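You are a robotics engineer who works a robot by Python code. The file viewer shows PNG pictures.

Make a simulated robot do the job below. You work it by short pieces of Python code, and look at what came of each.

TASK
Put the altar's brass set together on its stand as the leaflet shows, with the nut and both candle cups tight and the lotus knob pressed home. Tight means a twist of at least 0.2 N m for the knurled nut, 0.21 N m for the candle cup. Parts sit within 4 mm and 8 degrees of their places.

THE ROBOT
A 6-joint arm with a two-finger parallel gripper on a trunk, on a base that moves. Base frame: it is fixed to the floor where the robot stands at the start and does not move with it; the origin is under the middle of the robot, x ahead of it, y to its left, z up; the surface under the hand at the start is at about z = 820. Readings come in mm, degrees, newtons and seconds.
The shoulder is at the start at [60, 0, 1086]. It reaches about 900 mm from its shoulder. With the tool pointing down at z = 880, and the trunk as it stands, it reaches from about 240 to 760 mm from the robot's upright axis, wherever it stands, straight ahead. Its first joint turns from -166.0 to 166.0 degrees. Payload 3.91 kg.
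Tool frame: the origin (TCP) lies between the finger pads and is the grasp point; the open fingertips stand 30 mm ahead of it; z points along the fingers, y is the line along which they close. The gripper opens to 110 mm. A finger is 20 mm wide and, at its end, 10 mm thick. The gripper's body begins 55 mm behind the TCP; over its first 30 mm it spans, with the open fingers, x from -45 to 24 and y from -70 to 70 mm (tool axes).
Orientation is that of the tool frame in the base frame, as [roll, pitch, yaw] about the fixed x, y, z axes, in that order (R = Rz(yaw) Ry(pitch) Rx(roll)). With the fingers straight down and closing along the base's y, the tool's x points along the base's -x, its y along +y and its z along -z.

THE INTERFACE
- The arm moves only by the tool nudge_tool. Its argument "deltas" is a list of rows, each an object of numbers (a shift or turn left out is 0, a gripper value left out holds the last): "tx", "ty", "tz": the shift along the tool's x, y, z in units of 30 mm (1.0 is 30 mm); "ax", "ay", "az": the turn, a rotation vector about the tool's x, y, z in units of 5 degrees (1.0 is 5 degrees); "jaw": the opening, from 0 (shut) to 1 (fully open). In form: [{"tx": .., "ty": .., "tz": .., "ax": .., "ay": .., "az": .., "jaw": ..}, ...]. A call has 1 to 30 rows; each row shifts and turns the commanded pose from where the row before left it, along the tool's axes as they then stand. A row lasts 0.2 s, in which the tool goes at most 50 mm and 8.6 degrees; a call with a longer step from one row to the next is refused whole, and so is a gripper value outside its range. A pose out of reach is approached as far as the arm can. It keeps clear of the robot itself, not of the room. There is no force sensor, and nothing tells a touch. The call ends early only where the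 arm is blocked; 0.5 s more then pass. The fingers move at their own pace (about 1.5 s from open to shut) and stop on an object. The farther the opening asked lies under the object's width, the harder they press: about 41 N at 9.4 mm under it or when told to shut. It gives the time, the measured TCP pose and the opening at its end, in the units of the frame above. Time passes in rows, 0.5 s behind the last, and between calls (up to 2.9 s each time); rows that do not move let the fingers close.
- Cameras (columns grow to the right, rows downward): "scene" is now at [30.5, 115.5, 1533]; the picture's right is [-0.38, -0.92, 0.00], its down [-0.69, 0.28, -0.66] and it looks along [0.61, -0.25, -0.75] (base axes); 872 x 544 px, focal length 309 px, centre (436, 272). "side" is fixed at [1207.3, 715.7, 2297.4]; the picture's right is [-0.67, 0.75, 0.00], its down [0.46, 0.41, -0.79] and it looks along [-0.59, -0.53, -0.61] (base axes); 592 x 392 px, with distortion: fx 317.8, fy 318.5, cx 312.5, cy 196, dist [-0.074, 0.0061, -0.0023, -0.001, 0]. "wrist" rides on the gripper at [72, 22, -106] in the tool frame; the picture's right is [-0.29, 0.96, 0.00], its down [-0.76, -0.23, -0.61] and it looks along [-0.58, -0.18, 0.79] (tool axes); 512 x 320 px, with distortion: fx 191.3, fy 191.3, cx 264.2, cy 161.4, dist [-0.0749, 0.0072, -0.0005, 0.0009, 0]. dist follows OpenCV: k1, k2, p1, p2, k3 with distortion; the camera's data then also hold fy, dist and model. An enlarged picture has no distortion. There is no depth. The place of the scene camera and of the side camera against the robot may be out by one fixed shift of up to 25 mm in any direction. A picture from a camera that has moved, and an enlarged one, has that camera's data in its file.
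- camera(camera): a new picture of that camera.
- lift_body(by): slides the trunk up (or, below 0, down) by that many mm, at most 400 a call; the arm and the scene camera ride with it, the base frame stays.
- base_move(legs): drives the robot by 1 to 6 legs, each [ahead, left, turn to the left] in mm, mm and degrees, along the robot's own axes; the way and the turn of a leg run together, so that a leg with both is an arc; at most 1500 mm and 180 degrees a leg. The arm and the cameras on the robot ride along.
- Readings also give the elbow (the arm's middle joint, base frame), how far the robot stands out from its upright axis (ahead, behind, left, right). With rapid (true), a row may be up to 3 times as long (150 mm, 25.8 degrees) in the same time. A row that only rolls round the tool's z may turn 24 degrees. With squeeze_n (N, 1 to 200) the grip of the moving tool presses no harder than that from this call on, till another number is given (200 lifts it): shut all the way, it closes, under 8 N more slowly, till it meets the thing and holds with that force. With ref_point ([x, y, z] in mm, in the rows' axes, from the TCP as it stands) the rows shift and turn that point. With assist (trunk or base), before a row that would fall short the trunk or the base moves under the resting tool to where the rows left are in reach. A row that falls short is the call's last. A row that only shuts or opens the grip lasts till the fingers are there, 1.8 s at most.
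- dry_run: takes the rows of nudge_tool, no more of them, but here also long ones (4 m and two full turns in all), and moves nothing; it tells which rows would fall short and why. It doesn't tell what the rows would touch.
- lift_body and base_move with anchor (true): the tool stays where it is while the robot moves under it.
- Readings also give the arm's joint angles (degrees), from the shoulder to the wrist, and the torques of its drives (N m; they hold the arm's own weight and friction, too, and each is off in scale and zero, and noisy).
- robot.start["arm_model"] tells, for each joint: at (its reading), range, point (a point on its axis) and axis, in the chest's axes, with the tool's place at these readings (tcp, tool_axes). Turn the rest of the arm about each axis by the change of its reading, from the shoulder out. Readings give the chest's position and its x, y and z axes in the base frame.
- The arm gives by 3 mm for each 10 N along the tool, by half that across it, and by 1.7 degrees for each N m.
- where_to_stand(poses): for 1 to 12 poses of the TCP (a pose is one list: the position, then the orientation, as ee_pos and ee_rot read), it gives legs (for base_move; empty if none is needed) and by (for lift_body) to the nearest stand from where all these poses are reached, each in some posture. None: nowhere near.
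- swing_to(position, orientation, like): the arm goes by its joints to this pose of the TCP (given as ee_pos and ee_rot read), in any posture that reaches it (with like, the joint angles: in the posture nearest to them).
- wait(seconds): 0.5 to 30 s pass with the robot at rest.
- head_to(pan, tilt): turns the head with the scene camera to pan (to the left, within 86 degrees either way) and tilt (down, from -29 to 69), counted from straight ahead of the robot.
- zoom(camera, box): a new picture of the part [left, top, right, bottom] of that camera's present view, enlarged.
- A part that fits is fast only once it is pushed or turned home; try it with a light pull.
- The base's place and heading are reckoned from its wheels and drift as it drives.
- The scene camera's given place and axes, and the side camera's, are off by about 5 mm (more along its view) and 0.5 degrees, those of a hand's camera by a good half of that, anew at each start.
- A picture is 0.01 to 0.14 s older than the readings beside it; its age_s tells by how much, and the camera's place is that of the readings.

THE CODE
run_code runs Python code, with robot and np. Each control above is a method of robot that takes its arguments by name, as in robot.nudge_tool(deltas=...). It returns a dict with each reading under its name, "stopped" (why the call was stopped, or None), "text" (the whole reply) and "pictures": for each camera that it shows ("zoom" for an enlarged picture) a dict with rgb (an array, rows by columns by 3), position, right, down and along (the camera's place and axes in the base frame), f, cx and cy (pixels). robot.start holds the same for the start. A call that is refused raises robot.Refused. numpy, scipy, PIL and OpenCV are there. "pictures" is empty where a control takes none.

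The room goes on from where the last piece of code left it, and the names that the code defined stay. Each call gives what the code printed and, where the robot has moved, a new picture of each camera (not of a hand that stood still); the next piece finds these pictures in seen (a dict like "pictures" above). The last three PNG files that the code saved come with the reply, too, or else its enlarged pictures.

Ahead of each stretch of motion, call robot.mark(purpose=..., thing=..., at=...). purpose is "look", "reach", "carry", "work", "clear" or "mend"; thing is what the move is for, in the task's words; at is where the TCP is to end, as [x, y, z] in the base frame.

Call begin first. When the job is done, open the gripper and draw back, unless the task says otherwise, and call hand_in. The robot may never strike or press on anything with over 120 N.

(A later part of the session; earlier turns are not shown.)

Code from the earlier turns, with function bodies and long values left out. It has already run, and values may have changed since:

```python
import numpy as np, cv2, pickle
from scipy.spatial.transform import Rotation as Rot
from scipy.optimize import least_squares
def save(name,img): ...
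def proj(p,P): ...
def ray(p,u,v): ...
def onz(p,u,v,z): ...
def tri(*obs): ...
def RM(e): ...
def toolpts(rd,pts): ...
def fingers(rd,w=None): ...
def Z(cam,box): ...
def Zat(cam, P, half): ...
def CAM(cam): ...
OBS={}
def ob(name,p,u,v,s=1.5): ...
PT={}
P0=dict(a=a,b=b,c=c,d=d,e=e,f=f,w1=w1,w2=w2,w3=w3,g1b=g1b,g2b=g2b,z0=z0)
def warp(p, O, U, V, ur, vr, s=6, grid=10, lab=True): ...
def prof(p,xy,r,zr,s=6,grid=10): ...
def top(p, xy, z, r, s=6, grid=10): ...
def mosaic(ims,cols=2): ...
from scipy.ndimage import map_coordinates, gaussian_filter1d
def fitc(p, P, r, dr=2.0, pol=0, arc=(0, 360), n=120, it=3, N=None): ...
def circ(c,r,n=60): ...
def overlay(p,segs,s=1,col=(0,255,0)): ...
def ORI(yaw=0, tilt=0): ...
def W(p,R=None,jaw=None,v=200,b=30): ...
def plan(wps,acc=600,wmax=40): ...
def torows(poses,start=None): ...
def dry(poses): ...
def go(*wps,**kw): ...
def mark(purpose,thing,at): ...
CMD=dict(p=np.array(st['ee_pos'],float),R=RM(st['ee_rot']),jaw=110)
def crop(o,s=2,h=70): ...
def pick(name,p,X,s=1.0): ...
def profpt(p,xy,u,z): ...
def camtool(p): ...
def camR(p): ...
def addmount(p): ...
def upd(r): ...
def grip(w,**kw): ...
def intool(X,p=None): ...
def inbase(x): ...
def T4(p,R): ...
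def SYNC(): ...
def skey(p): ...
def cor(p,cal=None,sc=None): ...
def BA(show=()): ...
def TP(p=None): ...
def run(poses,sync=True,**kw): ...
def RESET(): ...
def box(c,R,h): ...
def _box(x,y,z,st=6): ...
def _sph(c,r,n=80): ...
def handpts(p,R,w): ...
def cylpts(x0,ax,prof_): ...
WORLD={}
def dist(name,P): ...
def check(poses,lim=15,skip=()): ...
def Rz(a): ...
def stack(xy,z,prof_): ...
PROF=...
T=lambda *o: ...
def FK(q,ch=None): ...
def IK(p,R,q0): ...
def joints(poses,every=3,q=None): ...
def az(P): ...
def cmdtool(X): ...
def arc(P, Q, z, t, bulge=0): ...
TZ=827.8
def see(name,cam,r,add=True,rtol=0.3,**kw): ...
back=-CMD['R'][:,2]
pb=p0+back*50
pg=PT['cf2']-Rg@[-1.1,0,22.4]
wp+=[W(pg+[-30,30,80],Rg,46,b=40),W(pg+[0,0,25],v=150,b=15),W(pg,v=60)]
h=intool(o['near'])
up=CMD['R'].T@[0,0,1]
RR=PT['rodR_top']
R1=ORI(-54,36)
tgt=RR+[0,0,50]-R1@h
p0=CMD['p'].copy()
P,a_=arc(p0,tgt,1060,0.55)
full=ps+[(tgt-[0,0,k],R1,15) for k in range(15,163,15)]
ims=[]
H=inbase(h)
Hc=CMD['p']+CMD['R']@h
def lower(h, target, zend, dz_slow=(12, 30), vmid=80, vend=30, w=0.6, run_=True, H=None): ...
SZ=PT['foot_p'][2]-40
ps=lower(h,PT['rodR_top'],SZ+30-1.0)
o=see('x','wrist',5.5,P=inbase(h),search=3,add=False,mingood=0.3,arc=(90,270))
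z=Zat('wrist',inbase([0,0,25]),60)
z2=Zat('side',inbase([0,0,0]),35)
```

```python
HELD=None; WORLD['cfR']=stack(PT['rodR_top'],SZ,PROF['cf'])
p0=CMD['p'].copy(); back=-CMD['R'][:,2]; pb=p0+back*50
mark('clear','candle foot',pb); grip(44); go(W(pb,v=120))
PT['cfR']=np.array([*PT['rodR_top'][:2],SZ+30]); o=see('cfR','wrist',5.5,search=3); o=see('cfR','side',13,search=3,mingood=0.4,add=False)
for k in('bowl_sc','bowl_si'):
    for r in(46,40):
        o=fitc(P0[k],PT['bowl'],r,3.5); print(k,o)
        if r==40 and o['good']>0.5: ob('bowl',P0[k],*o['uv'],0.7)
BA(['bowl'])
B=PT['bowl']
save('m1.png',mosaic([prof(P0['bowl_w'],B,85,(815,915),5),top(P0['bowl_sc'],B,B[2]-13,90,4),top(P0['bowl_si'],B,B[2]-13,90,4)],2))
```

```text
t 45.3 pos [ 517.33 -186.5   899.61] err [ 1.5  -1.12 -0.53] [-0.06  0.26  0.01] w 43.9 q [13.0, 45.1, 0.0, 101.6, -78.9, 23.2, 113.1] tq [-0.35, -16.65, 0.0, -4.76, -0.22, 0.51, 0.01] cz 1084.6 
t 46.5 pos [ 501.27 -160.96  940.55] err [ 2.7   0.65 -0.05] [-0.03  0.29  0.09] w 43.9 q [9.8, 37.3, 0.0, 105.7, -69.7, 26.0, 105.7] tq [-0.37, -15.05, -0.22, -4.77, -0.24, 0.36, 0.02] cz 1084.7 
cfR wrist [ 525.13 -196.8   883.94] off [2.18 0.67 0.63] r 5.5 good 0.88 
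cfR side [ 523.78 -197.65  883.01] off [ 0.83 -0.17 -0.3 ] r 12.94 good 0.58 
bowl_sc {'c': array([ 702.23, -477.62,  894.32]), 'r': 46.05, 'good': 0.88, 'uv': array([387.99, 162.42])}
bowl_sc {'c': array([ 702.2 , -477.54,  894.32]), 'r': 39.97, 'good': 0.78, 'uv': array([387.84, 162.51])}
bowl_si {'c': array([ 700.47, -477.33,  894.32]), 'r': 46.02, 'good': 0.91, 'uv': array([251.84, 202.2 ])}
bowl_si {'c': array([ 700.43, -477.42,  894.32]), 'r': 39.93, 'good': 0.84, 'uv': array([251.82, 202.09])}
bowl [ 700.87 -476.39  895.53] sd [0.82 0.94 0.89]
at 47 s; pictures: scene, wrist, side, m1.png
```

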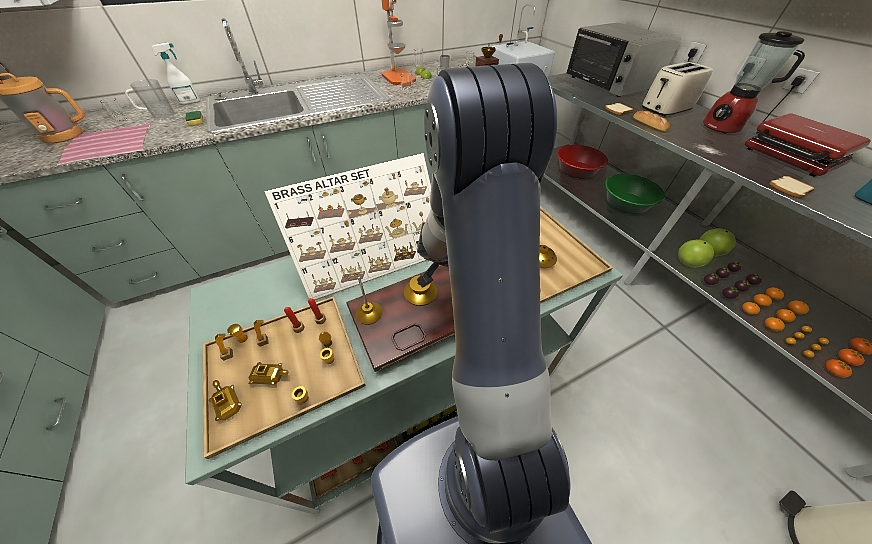

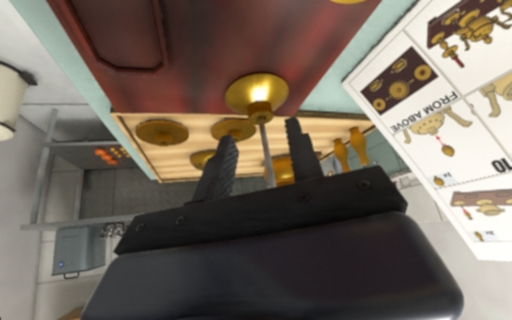

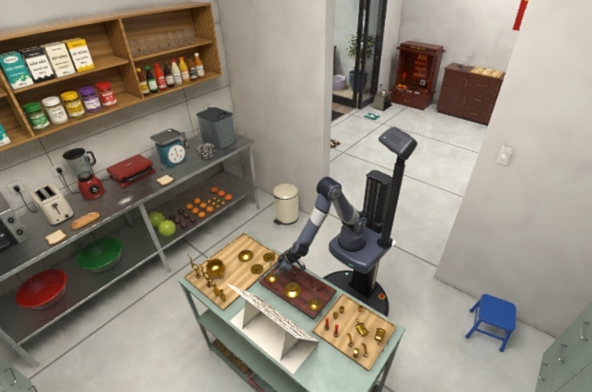

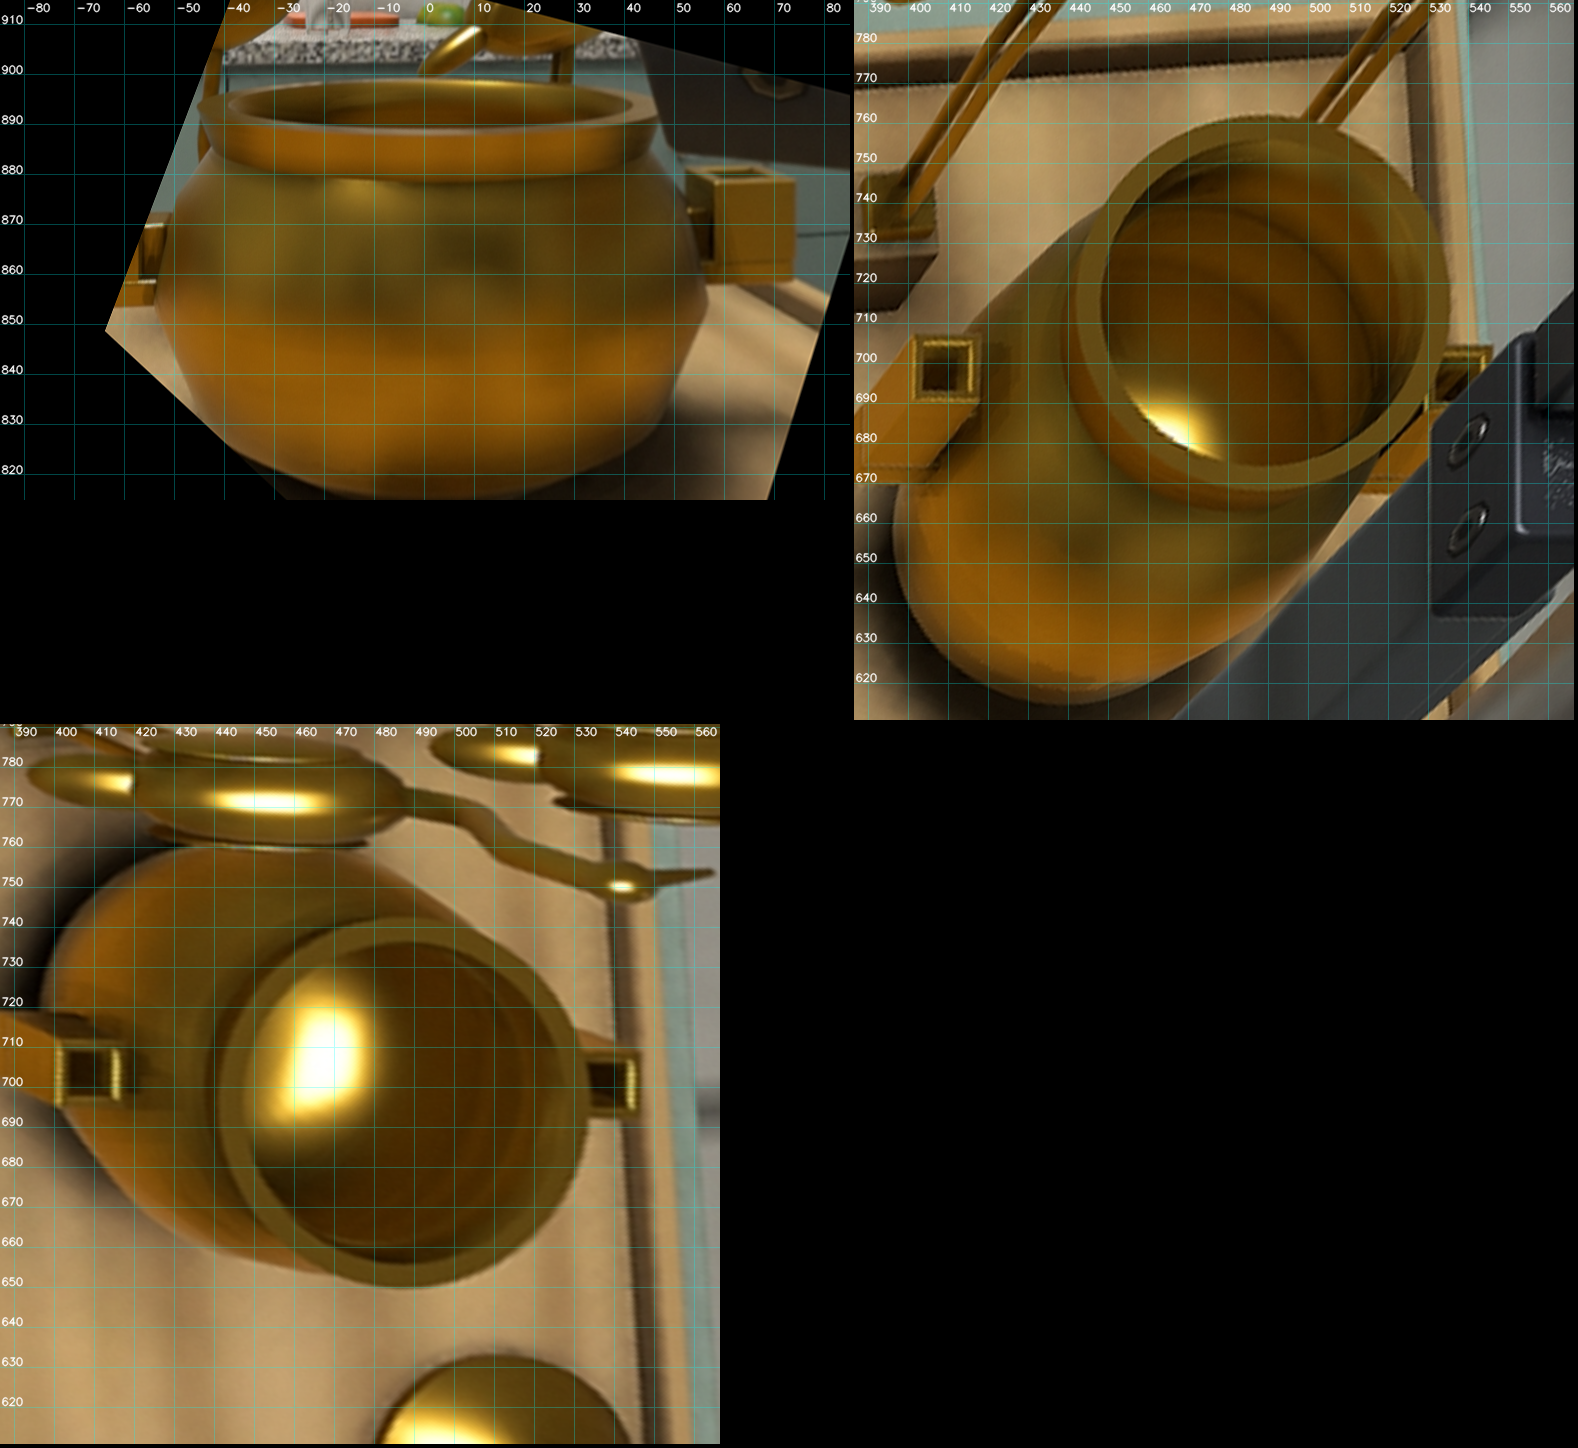

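```python
PROF['bowl']=[(40,0,8),(50,8,20),(55,20,40),(52,40,48),(47,48,54),(46,54,68)]
WORLD['bowl']=stack(B,TZ,PROF['bowl'])+[('c',B[0],B[1]+s*64.7,12,857,880) for s in(1,-1)]
yb=az(B); Rg=ORI(yb,33); pg=B-Rg@[1.5,0,20.0]; print(yb,pg)
wp=[W(pb+back*45+[0,0,45],b=30),W([490,-230,1075],ORI(-45,35),80,b=50),W(pg+[-70,50,110],Rg,106,b=40),W(pg+[-6,4,30],v=150,b=15),W(pg,v=60)]
ps=plan(wp); check(ps); joints(ps,5)
mark('reach','bowl',pg); run(ps)
o=see('bowl','wrist',40,search=3,half=85,arc=(0,360),mingood=0.4); print(intool(o['near']))
o2=see('bowl','wrist',46,search=3,half=85,add=False); print(intool(o2['near']))
z=Zat('wrist',inbase([0,0,25]),110); z2=Zat('side',inbase([0,0,10]),35)
save('m1.png',mosaic([overlay(o['p'],[circ(o['c'],o['r'])],2),z2['rgb']]))
```

```text
-36.63230173741581 [ 693.14 -470.64  913.12]
clearance (of 18 rows): {('finger', 'bowl'): (6.1, 17)}
0 [ 10.  35. 106. -67.  27. 103.] 
5 [ 25.  25.  95. -22.  29.  35.] 
10 [36. 53. 56. -1. 38.  1.] 
15 [37. 77. 24.  0. 46. -0.] 
17 [37. 80. 21.  0. 46. -0.] 
min [  8.  22.  21. -67.  27.  -0.] max [ 37.  80. 107.   0.  46. 103.] step [ 6.  6. 10. 10.  3. 18.]
t 51.3 pos [ 692.62 -471.23  912.75] err [-0.51 -0.59 -0.37] [-0.02 -0.07 -0.1 ] w 106.2 q [36.8, 79.8, 0.0, 21.4, 0.1, 45.7, 0.0] tq [-0.21, -26.09, -0.32, -8.02, -0.16, -0.49, 0.09] cz 1085.1 
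bowl wrist [ 701.36 -475.77  895.28] off [ 0.49  0.62 -0.25] r 40.1 good 0.82 
[ 1.4   1.58 19.94]
bowl wrist [ 701.34 -475.8   895.31] off [ 0.47  0.59 -0.22] r 46.21 good 0.87 
[ 1.37  1.54 19.92]
at 51 s; pictures: scene, wrist, side, m1.png
```

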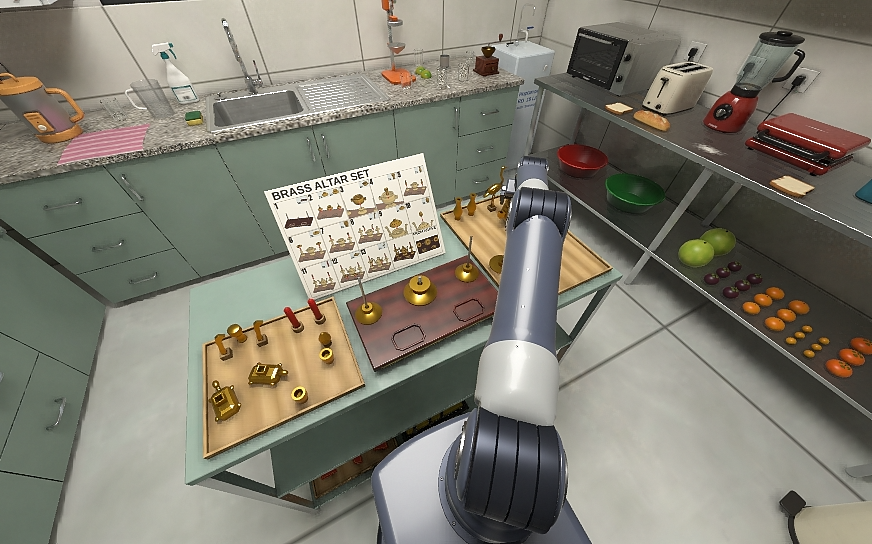

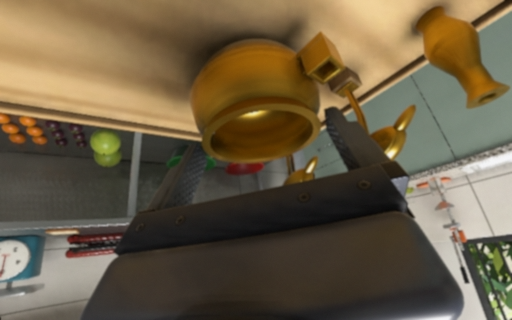

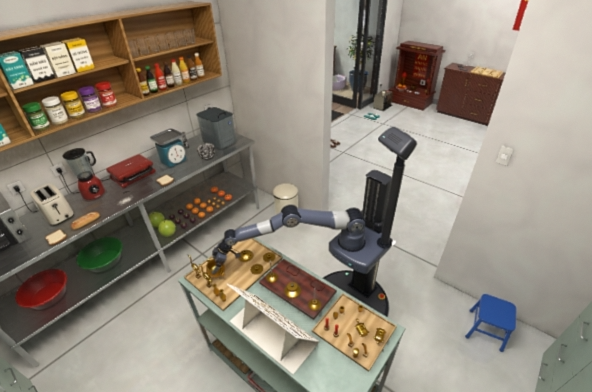

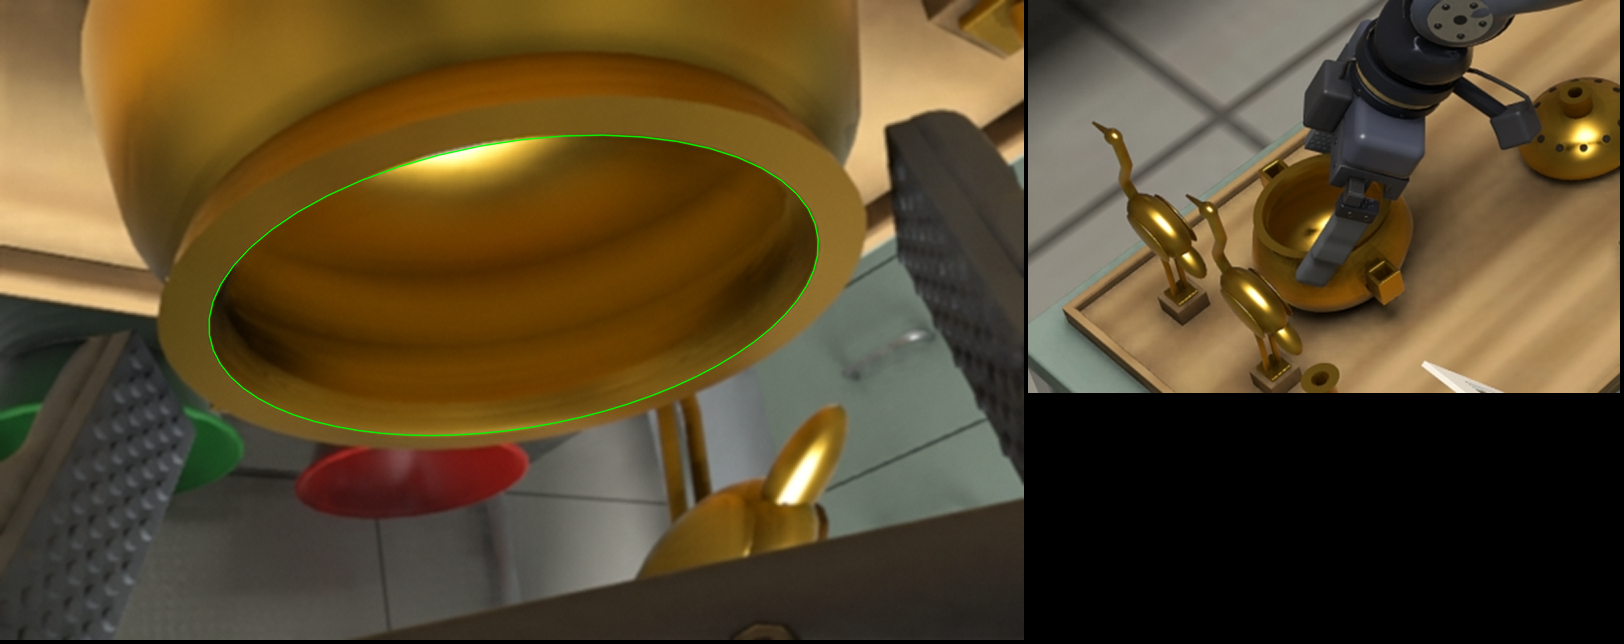

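```python
lib10='''
def edges(p,P3,D3,w=1.2):
    # strongest edge near each model point P3 along direction D3 -> pixels
    q=cor(p); im=p['rgb'].astype(np.float32); m0=proj(q,P3); k=p['f']/((P3-q['position'])@q['along'])
    Tn=np.gradient(m0,axis=0) if D3 is None else proj(q,P3+D3*0.1)-m0
    Nn=np.stack([-Tn[:,1],Tn[:,0]],1); Nn/=np.linalg.norm(Nn,axis=1)[:,None]
    ts=np.linspace(-w,w,61); m=m0[:,None]+Nn[:,None]*(ts[None,:,None]*k[:,None,None])-0.5
    v=np.stack([map_coordinates(im[...,j],[m[...,1],m[...,0]],order=1,mode='nearest') for j in range(3)],-1)
    g=np.linalg.norm(gaussian_filter1d(gaussian_filter1d(v,0.8,axis=0,mode='nearest'),3,axis=1,order=1,mode='nearest'),axis=2); j=g.argmax(1)
    e=m[np.arange(len(j)),j]+0.5; H,W_=im.shape[:2]; ok=(e[:,0]>2)&(e[:,0]<W_-2)&(e[:,1]>2)&(e[:,1]<H-2)&(j>0)&(j<60)
    return e,Nn,k,ok
def fitpose(views,c,R,free=(1,1,1,1,1,0),ws=(2,1.2,0.8),prior=(5,5,5,5,5,5)):
    # views: list of (picture, list of model polylines in the part's frame); fits the part's pose
    c=np.array(c,float); R=np.array(R,float); fr=np.array(free,bool); pr=np.array(prior,float); tot=np.zeros(6)
    for w in ws:
        dat=[]
        for p,lines in views:
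            for L in lines:
                e,Nn,k,ok=edges(p,c+L@R.T,None,w); dat.append((cor(p),L[ok],e[ok],Nn[ok],k[ok]))
        def pose(x):
            y=np.zeros(6); y[fr]=x; return c+y[:3],Rot.from_rotvec(np.radians(y[3:])).as_matrix()@R,y
        def fun(x):
            c1,R1,y=pose(x)
            return np.concatenate([((proj(q,c1+L@R1.T)-e)*Nn).sum(1)/k for q,L,e,Nn,k in dat]+[(y+tot)/pr*0.3])
        s=least_squares(fun,np.zeros(fr.sum()),loss='cauchy',f_scale=0.2); c,R,y=pose(s.x); tot+=y
    return c,R,round(float(np.mean(np.abs(s.fun[:-6])<0.25)),2)
def ring(r,z,a0=0,a1=360,n=None):
    a=np.radians(np.linspace(a0,a1,n or max(12,int((a1-a0)/4)))); return np.stack([r*np.cos(a),r*np.sin(a),0*a+z],1)
def seg(a,b,n=14,m=0.12): return np.array(a,float)+np.linspace(m,1-m,n)[:,None]*(np.array(b,float)-a)
def rect(cx,cy,hx,hy,z,**k):
    P=[[cx-hx,cy-hy,z],[cx+hx,cy-hy,z],[cx+hx,cy+hy,z],[cx-hx,cy+hy,z]]; return [seg(P[i],P[(i+1)%4],**k) for i in range(4)]
def show(p,lines,c,R,s=1): return overlay(p,[c+L@R.T for L in lines],s)
def tiltof(R): return np.degrees([np.arcsin(R[0,2]),np.arcsin(R[1,2])]), np.degrees(np.arctan2(R[1,0],R[0,0]))
'''
open('lib10.py','w').write(lib10); exec(lib10)
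o=see('stem1','wrist',5.5,search=3,mingood=0.5)
grip(80)
pw=Zat('wrist',PT['bowl'],90); rim=[ring(40,0),ring(46,0)]
c_,R_,g=fitpose([(pw,rim)],PT['bowl'],np.eye(3)); print(c_,tiltof(R_),g,intool(c_))
pe=Zat('wrist',c_+[0,64.7,-16],42)
save('m1.png',mosaic([top(pe,c_+[0,64.7,0],c_[2]-16,20,15,5),prof(pe,c_+[0,64.7,0],25,(850,890),12,5)]))
```

```text
stem1 wrist [ 783.08 -293.33  903.78] off [-1.52  0.53 -3.73] r 5.9 good 0.47 BAD
   not used
t 52.1 pos [ 692.83 -472.82  912.85] err [-0.24 -2.05 -0.24] [ 0.09 -0.17 -0.15] w 90.9 q [36.7, 79.9, 0.0, 21.1, 0.1, 45.9, 0.0] tq [1.1, -24.56, -0.56, -6.62, -0.33, -0.05, 0.01] cz 1085.1 
[ 699.82 -478.85  894.46] (array([0. , 0.1]), np.float64(7.5845702452403e-05)) 0.9 [ 2.32 -0.7  20.43]
at 52 s; pictures: scene, wrist, side, m1.png
```

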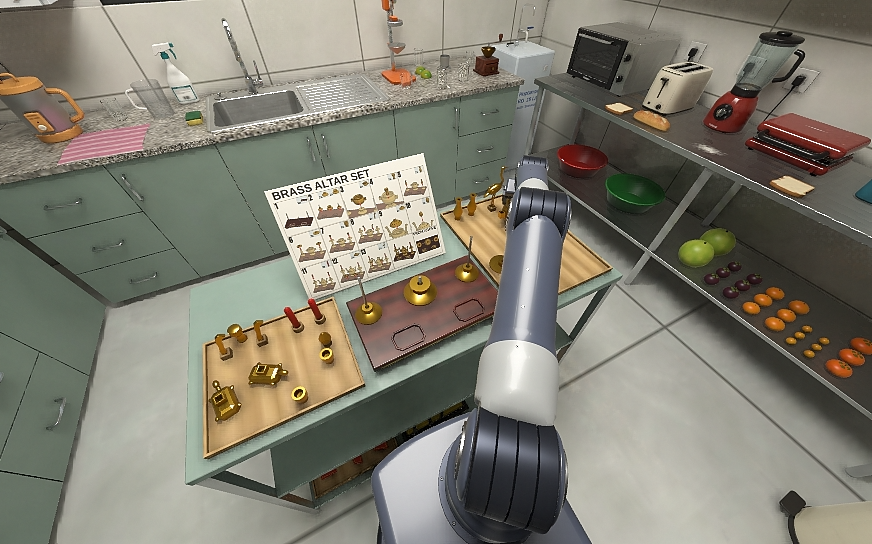

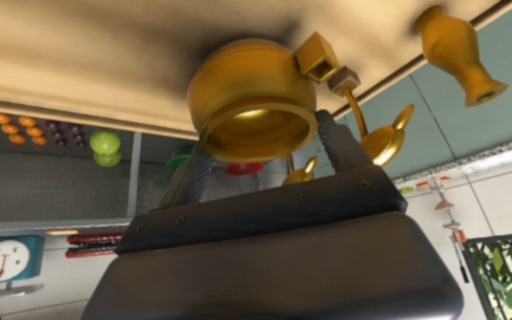

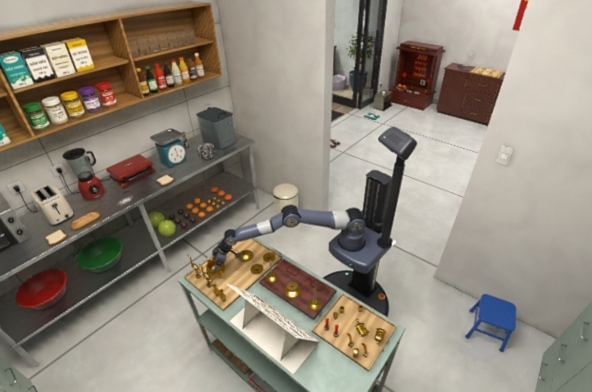

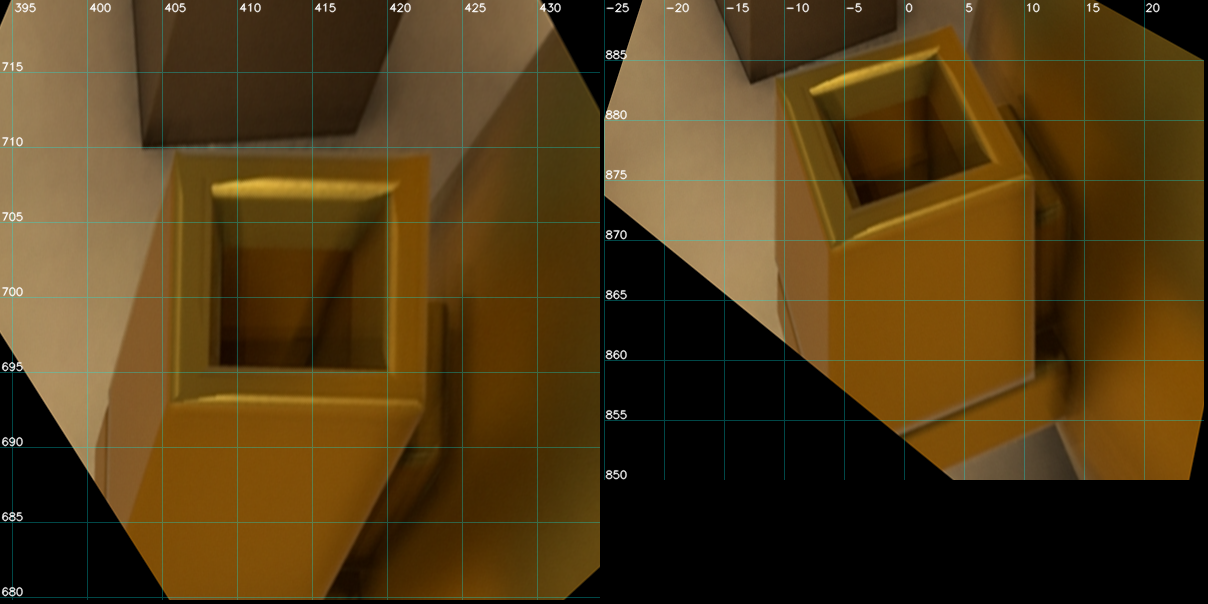

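```python
SY=np.degrees(np.arctan2(*(PT['rodR_top']-PT['rodL_top'])[:2]*[1,-1])); print(SY)
h=intool(c_); Rh=TP()[1].T@Rz(-1.2)   # bowl frame in the tool
def heldbowl(h,Rh):
    L=np.vstack([ring(r,z,n=30) for r,z in ((46,0),(55,-38),(50,-50),(40,-62),(25,-68))]+[_box((-9,9),(s*65-9,s*65+9),(-37,-16)) for s in(1,-1)]); return h+L@Rh.T
HELD=heldbowl(h,Rh); del WORLD['bowl']
R1=Rz(SY)@Rh.T; RC=PT['rodC_top']; tgt=RC+[0,0,68+16]-R1@h; p0=CMD['p'].copy()
ps=plan([W(p0+[-8,6,55],v=100,b=30),W([600,-370,1095],R1,v=170,b=60),W([515,-130,1110],v=170,b=45),W(tgt+[0,0,40],v=170,b=25),W(tgt,v=70)],acc=400)
full=ps+[(tgt-[0,0,k],R1,80) for k in (20,40)]
check(full,25); joints(full,6)
mark('carry','bowl',tgt-[0,0,40]); run(ps)
for n,r in (('rodR_top',2),('cfR',5.5),('pan1',5.5)): o=see(n,'wrist',r,search=2.5,mingood=0.7)
BA(); SYNC()
pw=Zat('wrist',inbase(h),90); psd=Zat('side',inbase(h),40); psc=Zat('scene',inbase(h),60)
c_,R_,g=fitpose([(pw,rim)],inbase(h),TP()[1]@Rh); print(c_,tiltof(R_),g,intool(c_),h); print('bottom',c_+R_@[0,0,-68],'rod',PT['rodC_top'])
sock=rect(0,65,8.5,8.5,-16)+rect(0,-65,8.5,8.5,-16)
save('m1.png',mosaic([show(p,rim+sock,c_,R_) for p in (pw,psd,psc)],2))
```

```text
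5.100002847669454
clearance (of 25 rows): {('held', 'crane1'): (20.1, 0), ('held', 'crane2'): (17.5, 0), ('held', 'tray'): (7.4, 0), ('held', 'rodR'): (24.0, 13), ('held', 'rodC'): (20.4, 24), ('held', 'foot'): (-0.0, 24)}
0 [37. 79. 22.  0. 46. -0.] 
6 [36. 53. 51.  3. 43. -4.] 
12 [25. 27. 85. -5. 36.  9.] 
18 [  1.  17. 105. -30.  32.  52.] 
24 [ -2.  28. 110. -53.  21.  79.] 
min [ -2.  16.  22. -53.  21.  -5.] max [ 37.  79. 110.   3.  47.  79.] step [5. 6. 8. 7. 3. 9.]
t 57.9 pos [ 503.97  -48.21 1020.68] err [ 1.41 -1.26  1.33] [0.07 0.34 0.1 ] w 90.8 q [-1.3, 22.4, 0.0, 108.2, -40.0, 26.2, 64.5] tq [0.4, -13.41, -0.25, -8.15, -0.47, -0.48, -0.04] cz 1085.7 
rodR_top wrist [ 524.63 -197.03  996.55] off [1.68 0.44 1.17] r 2.05 good 0.55 BAD
   not used
cfR wrist [ 524.99 -197.7   884.84] off [ 2.05 -0.23  1.54] r 5.86 good 0.66 BAD
   not used
pan1 wrist [ 532.17 -321.04  848.42] off [ 0.81 -0.28  0.89] r 5.17 good 0.68 BAD
   not used
[ 511.43  -53.35 1002.21] (array([0.15, 0.03]), np.float64(5.203167027539075)) 0.94 [ 2.39 -0.68 20.43] [ 2.32 -0.7  20.43]
bottom [511.25 -53.38 934.21] rod [510.17 -52.12 916.95]
at 58 s; pictures: scene, wrist, side, m1.png
```

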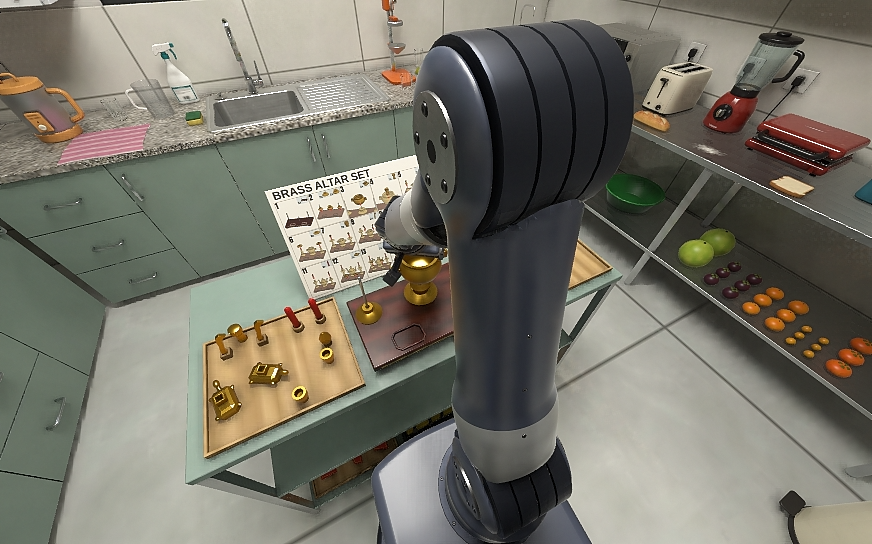

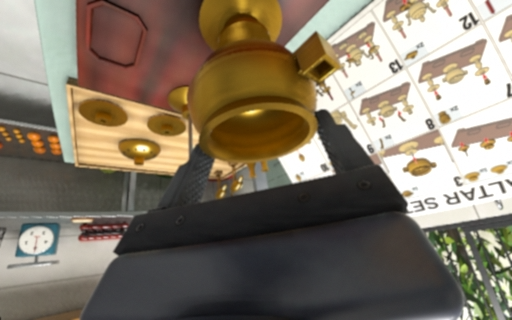

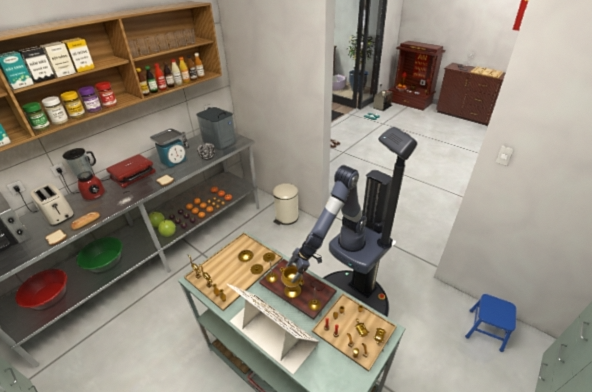

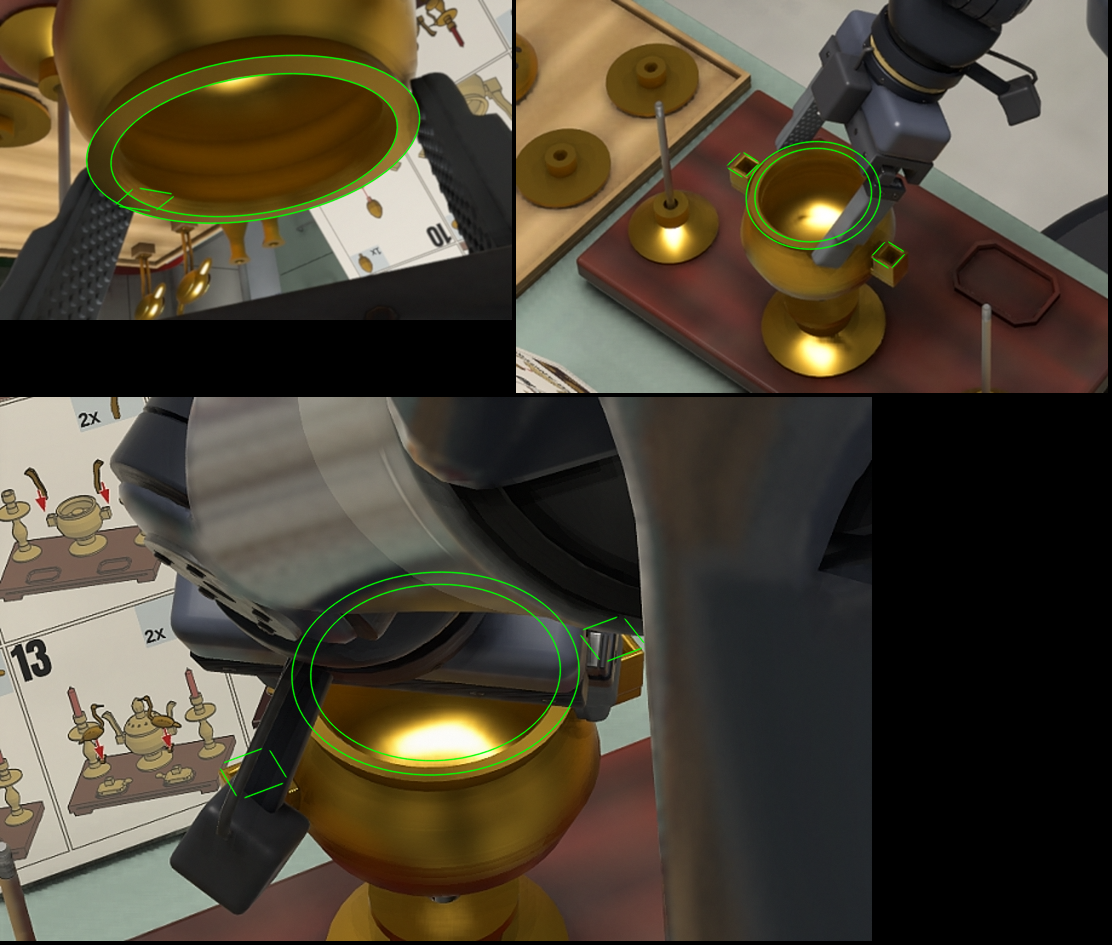

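```python
c2,R2,g=fitpose([(psd,[ring(40,0,-110,90),ring(46,0,-110,90)])],c_,R_,free=(1,1,0,0,0,0)); print(c2,g)
H=(c2+c_)/2; hb=h+Rh@[0,0,-68]
ps=lower(hb,PT['rodC_top'],PT['foot_p'][2]-1.2,dz_slow=(10,24),H=H+R_@[0,0,-68])
pw=Zat('wrist',inbase(h),90); c_,R_,g=fitpose([(pw,rim)],inbase(h),TP()[1]@Rh); print(c_,tiltof(R_),g,intool(c_),h)
```

```text
[ 509.9   -51.77 1002.21] 0.7
shift [-0.23  0.34  0.  ] down 41.06309590902356
clearance (of 7 rows): {('held', 'foot'): (-0.9, 6)}
t 59.6 pos [502.15 -48.16 979.28] err [-0.31 -1.43  0.79] [-0.    0.18  0.03] w 90.8 q [-1.3, 27.9, 0.0, 110.1, -52.6, 21.0, 78.2] tq [-0.76, -12.27, -0.35, -5.06, -0.35, 0.07, 0.12] cz 1085.9 
[509.54 -53.31 960.87] (array([0.03, 0.03]), np.float64(5.131349534991563)) 0.92 [ 2.46 -0.72 20.33] [ 2.32 -0.7  20.43]
at 60 s; pictures: scene, wrist, side, 217_zoom.png
```

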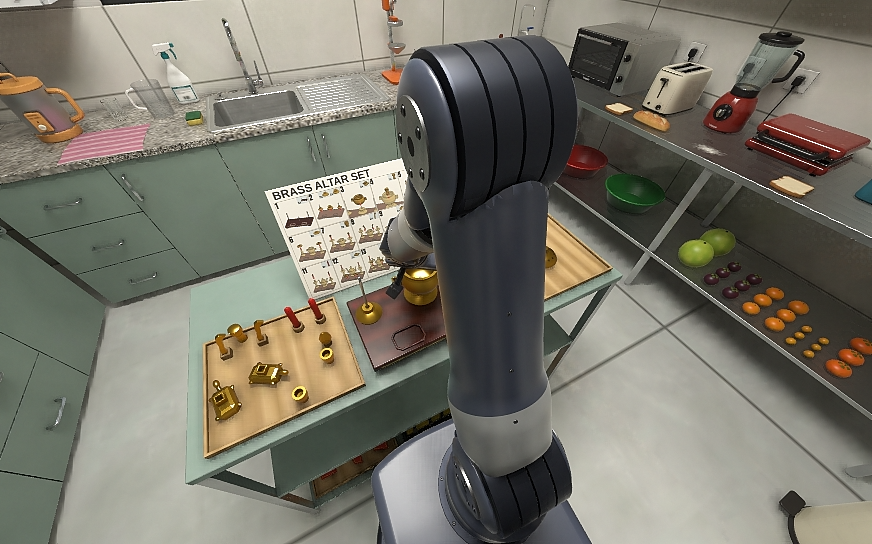

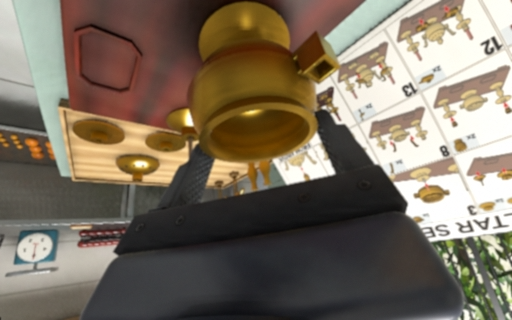

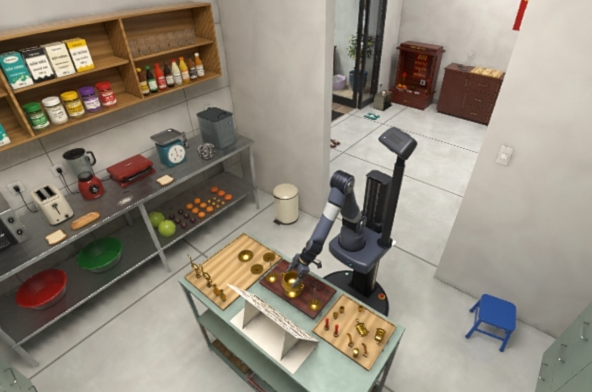

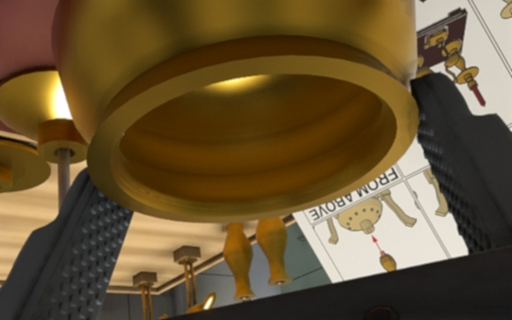

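```python
HELD=None; PT['bowl_p']=np.array([*PT['rodC_top'][:2],PT['foot_p'][2]+68])
def putbowl(c,yaw): WORLD['bowl']=stack(c,c[2]-68,PROF['bowl'])+[('c',*(c+Rz(yaw)@[0,s*65,0])[:2],12,c[2]-38,c[2]-16) for s in(1,-1)]
putbowl(PT['bowl_p'],SY)
p0=CMD['p'].copy(); back=-CMD['R'][:,2]; pb=p0+back*25+[0,0,25]
mark('clear','bowl',pb); grip(106); go(W(pb,v=120))
psd=Zat('side',PT['bowl_p'],35); pw=Zat('wrist',PT['bowl_p'],70)
c_,R_,g=fitpose([(psd,rim+sock)],PT['bowl_p'],Rz(SY),free=(1,1,0,0,0,1)); print(c_,tiltof(R_),g)
o=see('bowl_p','wrist',40,half=70,search=3); o=see('bowl_p','side',40,search=3)
P0['hs']=Zat('scene',[540,375,870],45); P0['hd']=Zat('side',[540,375,870],30)
for cam,k in (('scene','hs'),('side','hd')): print(fitc(P0[k],PT['nut'],13.8,2.5))
save('m1.png',mosaic([P0['hs']['rgb'],cv2.resize(P0['hd']['rgb'],None,fx=1.4,fy=1.4),show(psd,rim+sock,c_,R_),pw['rgb']],2))
```

```text
t 60.1 pos [502.71 -47.5  978.12] err [ 0.25 -0.77 -0.36] [-0.01  0.19  0.09] w 105.9 q [-1.3, 28.1, 0.0, 110.3, -53.4, 20.8, 79.0] tq [0.23, -12.48, -0.51, -5.32, -0.15, -0.09, -0.03] cz 1085.8 
t 61.2 pos [ 490.57  -41.45 1023.59] err [-0.11 -1.58 -0.84] [0.11 0.23 0.2 ] w 105.9 q [-2.5, 20.4, 0.0, 110.2, -40.9, 26.7, 66.2] tq [0.22, -10.18, -0.42, -6.18, -0.39, -0.04, 0.1] cz 1085.8 
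[510.45 -52.66 961.29] (array([0., 0.]), np.float64(5.208002848107629)) 0.6
bowl_p wrist [509.95 -52.64 961.5 ] off [-0.22 -0.51  0.22] r 39.6 good 0.93 
bowl_p side [510.34 -52.4  961.36] off [ 0.17 -0.28  0.07] r 39.89 good 0.65 
{'c': array([565.12, 400.62, 875.8 ]), 'r': 13.44, 'good': 0.68, 'uv': array([310.57, 211.89])}
{'c': array([563.75, 399.74, 875.8 ]), 'r': 13.13, 'good': 0.56, 'uv': array([307.97, 258.25])}
at 61 s; pictures: scene, wrist, side, m1.png
```

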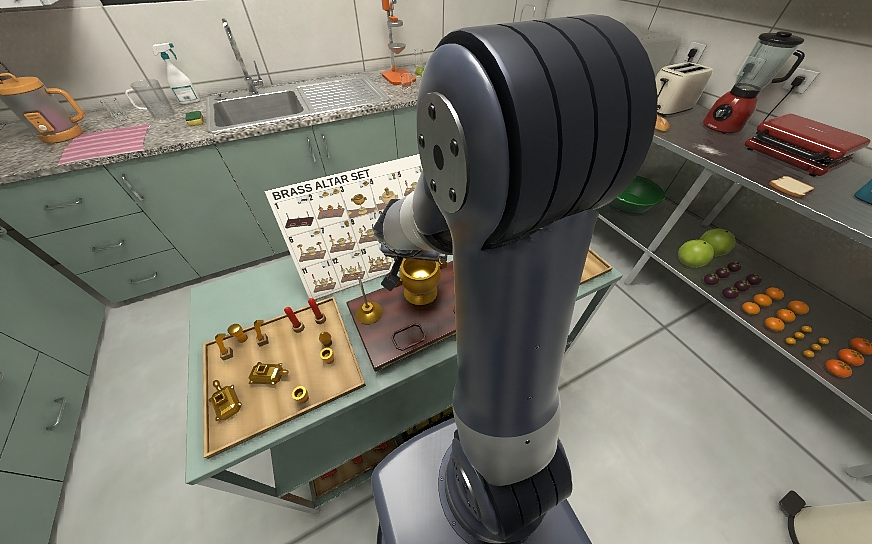

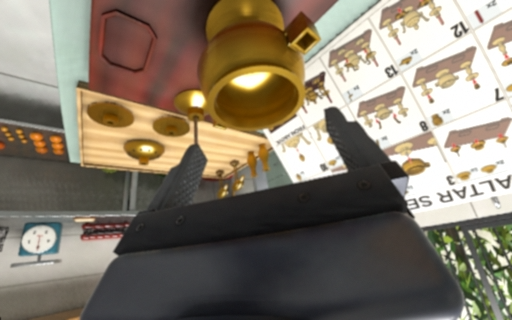

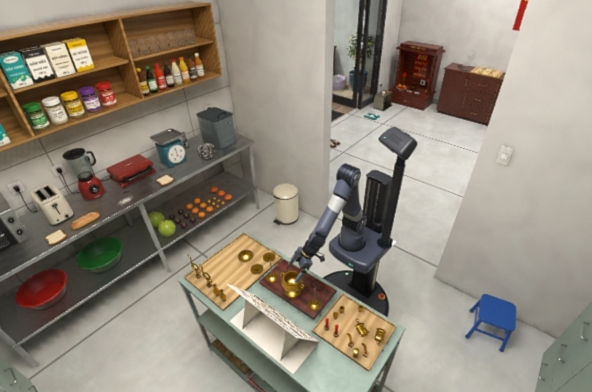

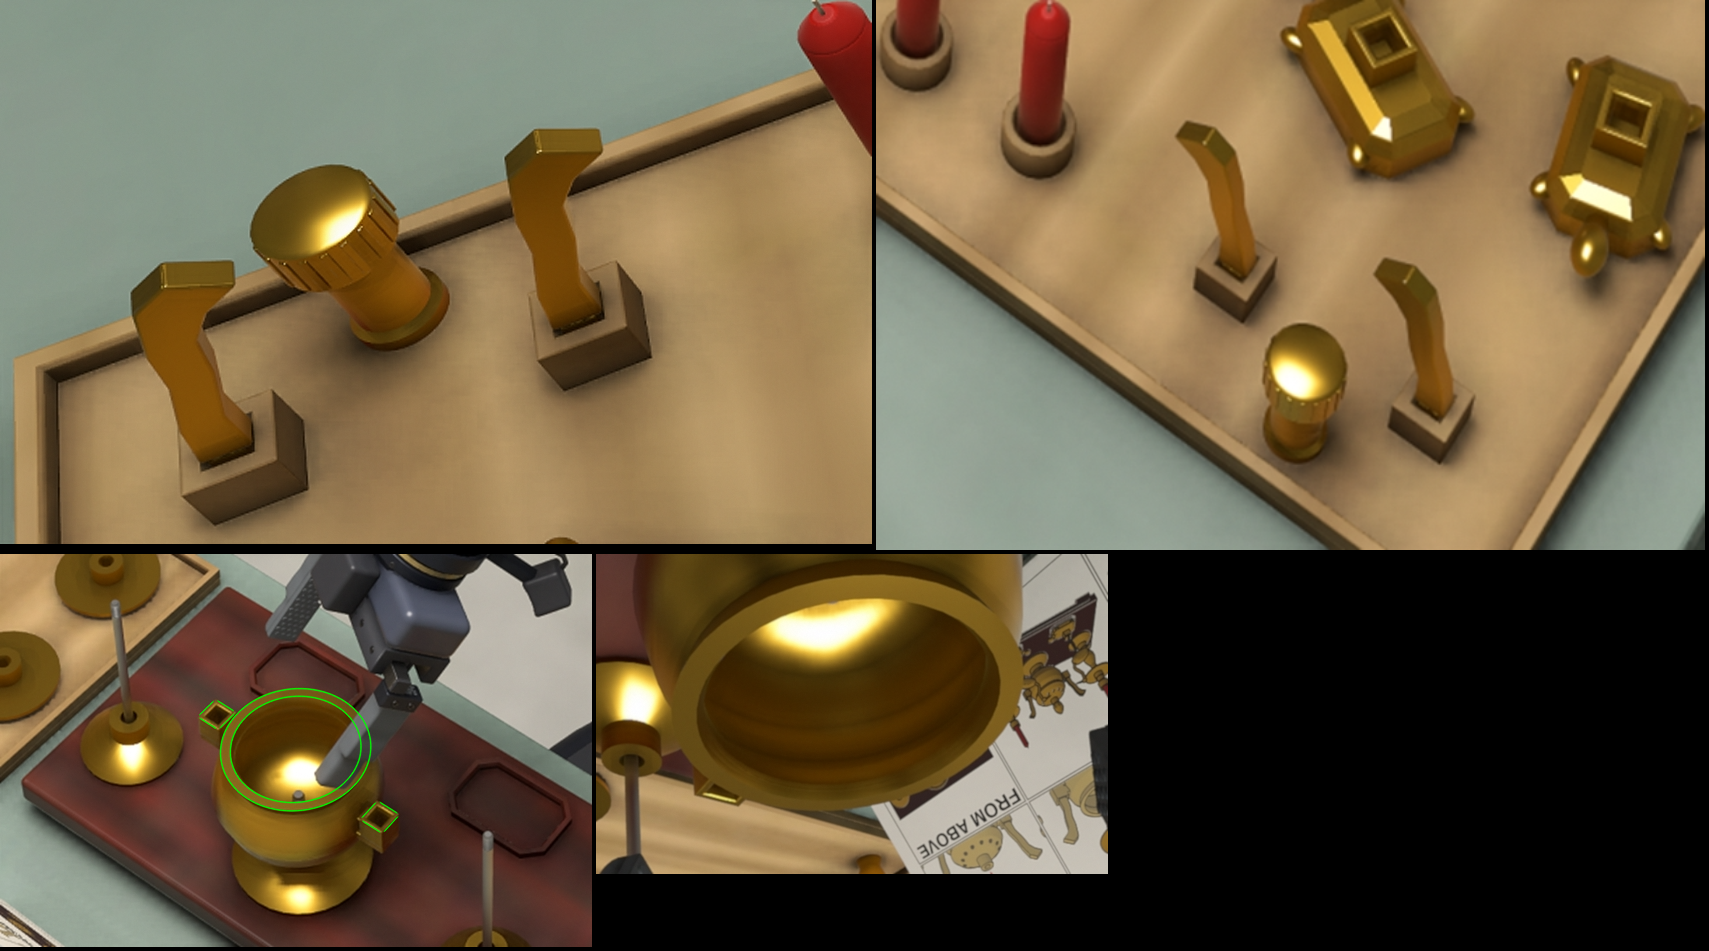

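```python
OBS['nut']=[]
for k in ('hs','hd'):
    o=fitc(P0[k],PT['nut'],13.4,2.0); ob('nut',P0[k],*o['uv'],1.5)
BA(['nut','bowl_p','rodC_top']); SYNC()
for k,y in (('h1',352),('h2',432)): WORLD[k]=[('b',np.array([PT[k][0],y-10,868]),Rz(SY),np.array([6,22,40])),('b',np.array([PT[k][0]-1,y,836]),Rz(SY),np.array([11,11,9]))]
N_=PT['nut']; Rg=ORI(5,0); pg=np.array([N_[0],N_[1],888.]); p0=CMD['p'].copy()
ps=plan([W([480,10,1070],b=40),W([500,200,1060],ORI(-8,12),b=60),W(pg+[0,0,75],Rg,44,b=35),W(pg+[0,0,20],v=150,b=10),W(pg,v=60)])
check(ps); joints(ps,0); mark('reach','knurled nut',pg); run(ps)
o=see('nut','wrist',13.4,search=3,mingood=0.4); print(intool(o['near']))
ims=[crop(o,1,150)]
for n,r in (('cup1',9.4),('cup2',9.4)):
    o2=see(n,'wrist',r,search=3); ims.append(crop(o2,1,100))
save('m1.png',mosaic(ims,3))
```

```text
rodC_top [510.13 -52.12 917.01] sd [0.6  0.61 0.8 ] 
nut [564.16 400.01 876.97] sd [1.26 1.29 1.5 ] 
bowl_p [510.16 -52.61 961.19] sd [0.71 0.83 0.98] 
stop [ 0.02  0.14 -0.09  0.01  0.    0.01]
clearance (of 17 rows): {('finger', 'h2'): (11.4, 14), ('finger', 'h1'): (13.0, 14), ('finger', 'nut'): (6.4, 15)}
min [-38.  16.  37. -40.  29.  33.] max [ -4.  71. 110.   0.  77.  67.] step [ 5.  7. 10.  6.  6.  6.]
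t 65.1 pos [565.7  401.06 886.73] err [ 1.54  1.05 -1.27] [ 0.01  0.23 -0.05] w 44.4 q [-38.3, 71.4, 0.0, 37.5, 0.1, 71.1, 33.4] tq [0.26, -24.72, -0.37, -7.52, -0.06, 0.24, 0.07] cz 1086.3 
nut wrist [563.59 400.87 876.47] off [-0.57  0.86 -0.5 ] r 13.23 good 0.82 
[ 2.08 -0.01 10.26]
cup1 wrist [428.39 209.1  863.52] off [ 3.86 -2.58  2.38] r 8.75 good 0.6 
   not used
cup2 wrist [355.7  279.46 861.74] off [-0.63  0.03  0.59] r 6.8 good 1.0 
   not used
at 65 s; pictures: scene, wrist, side, m1.png
```

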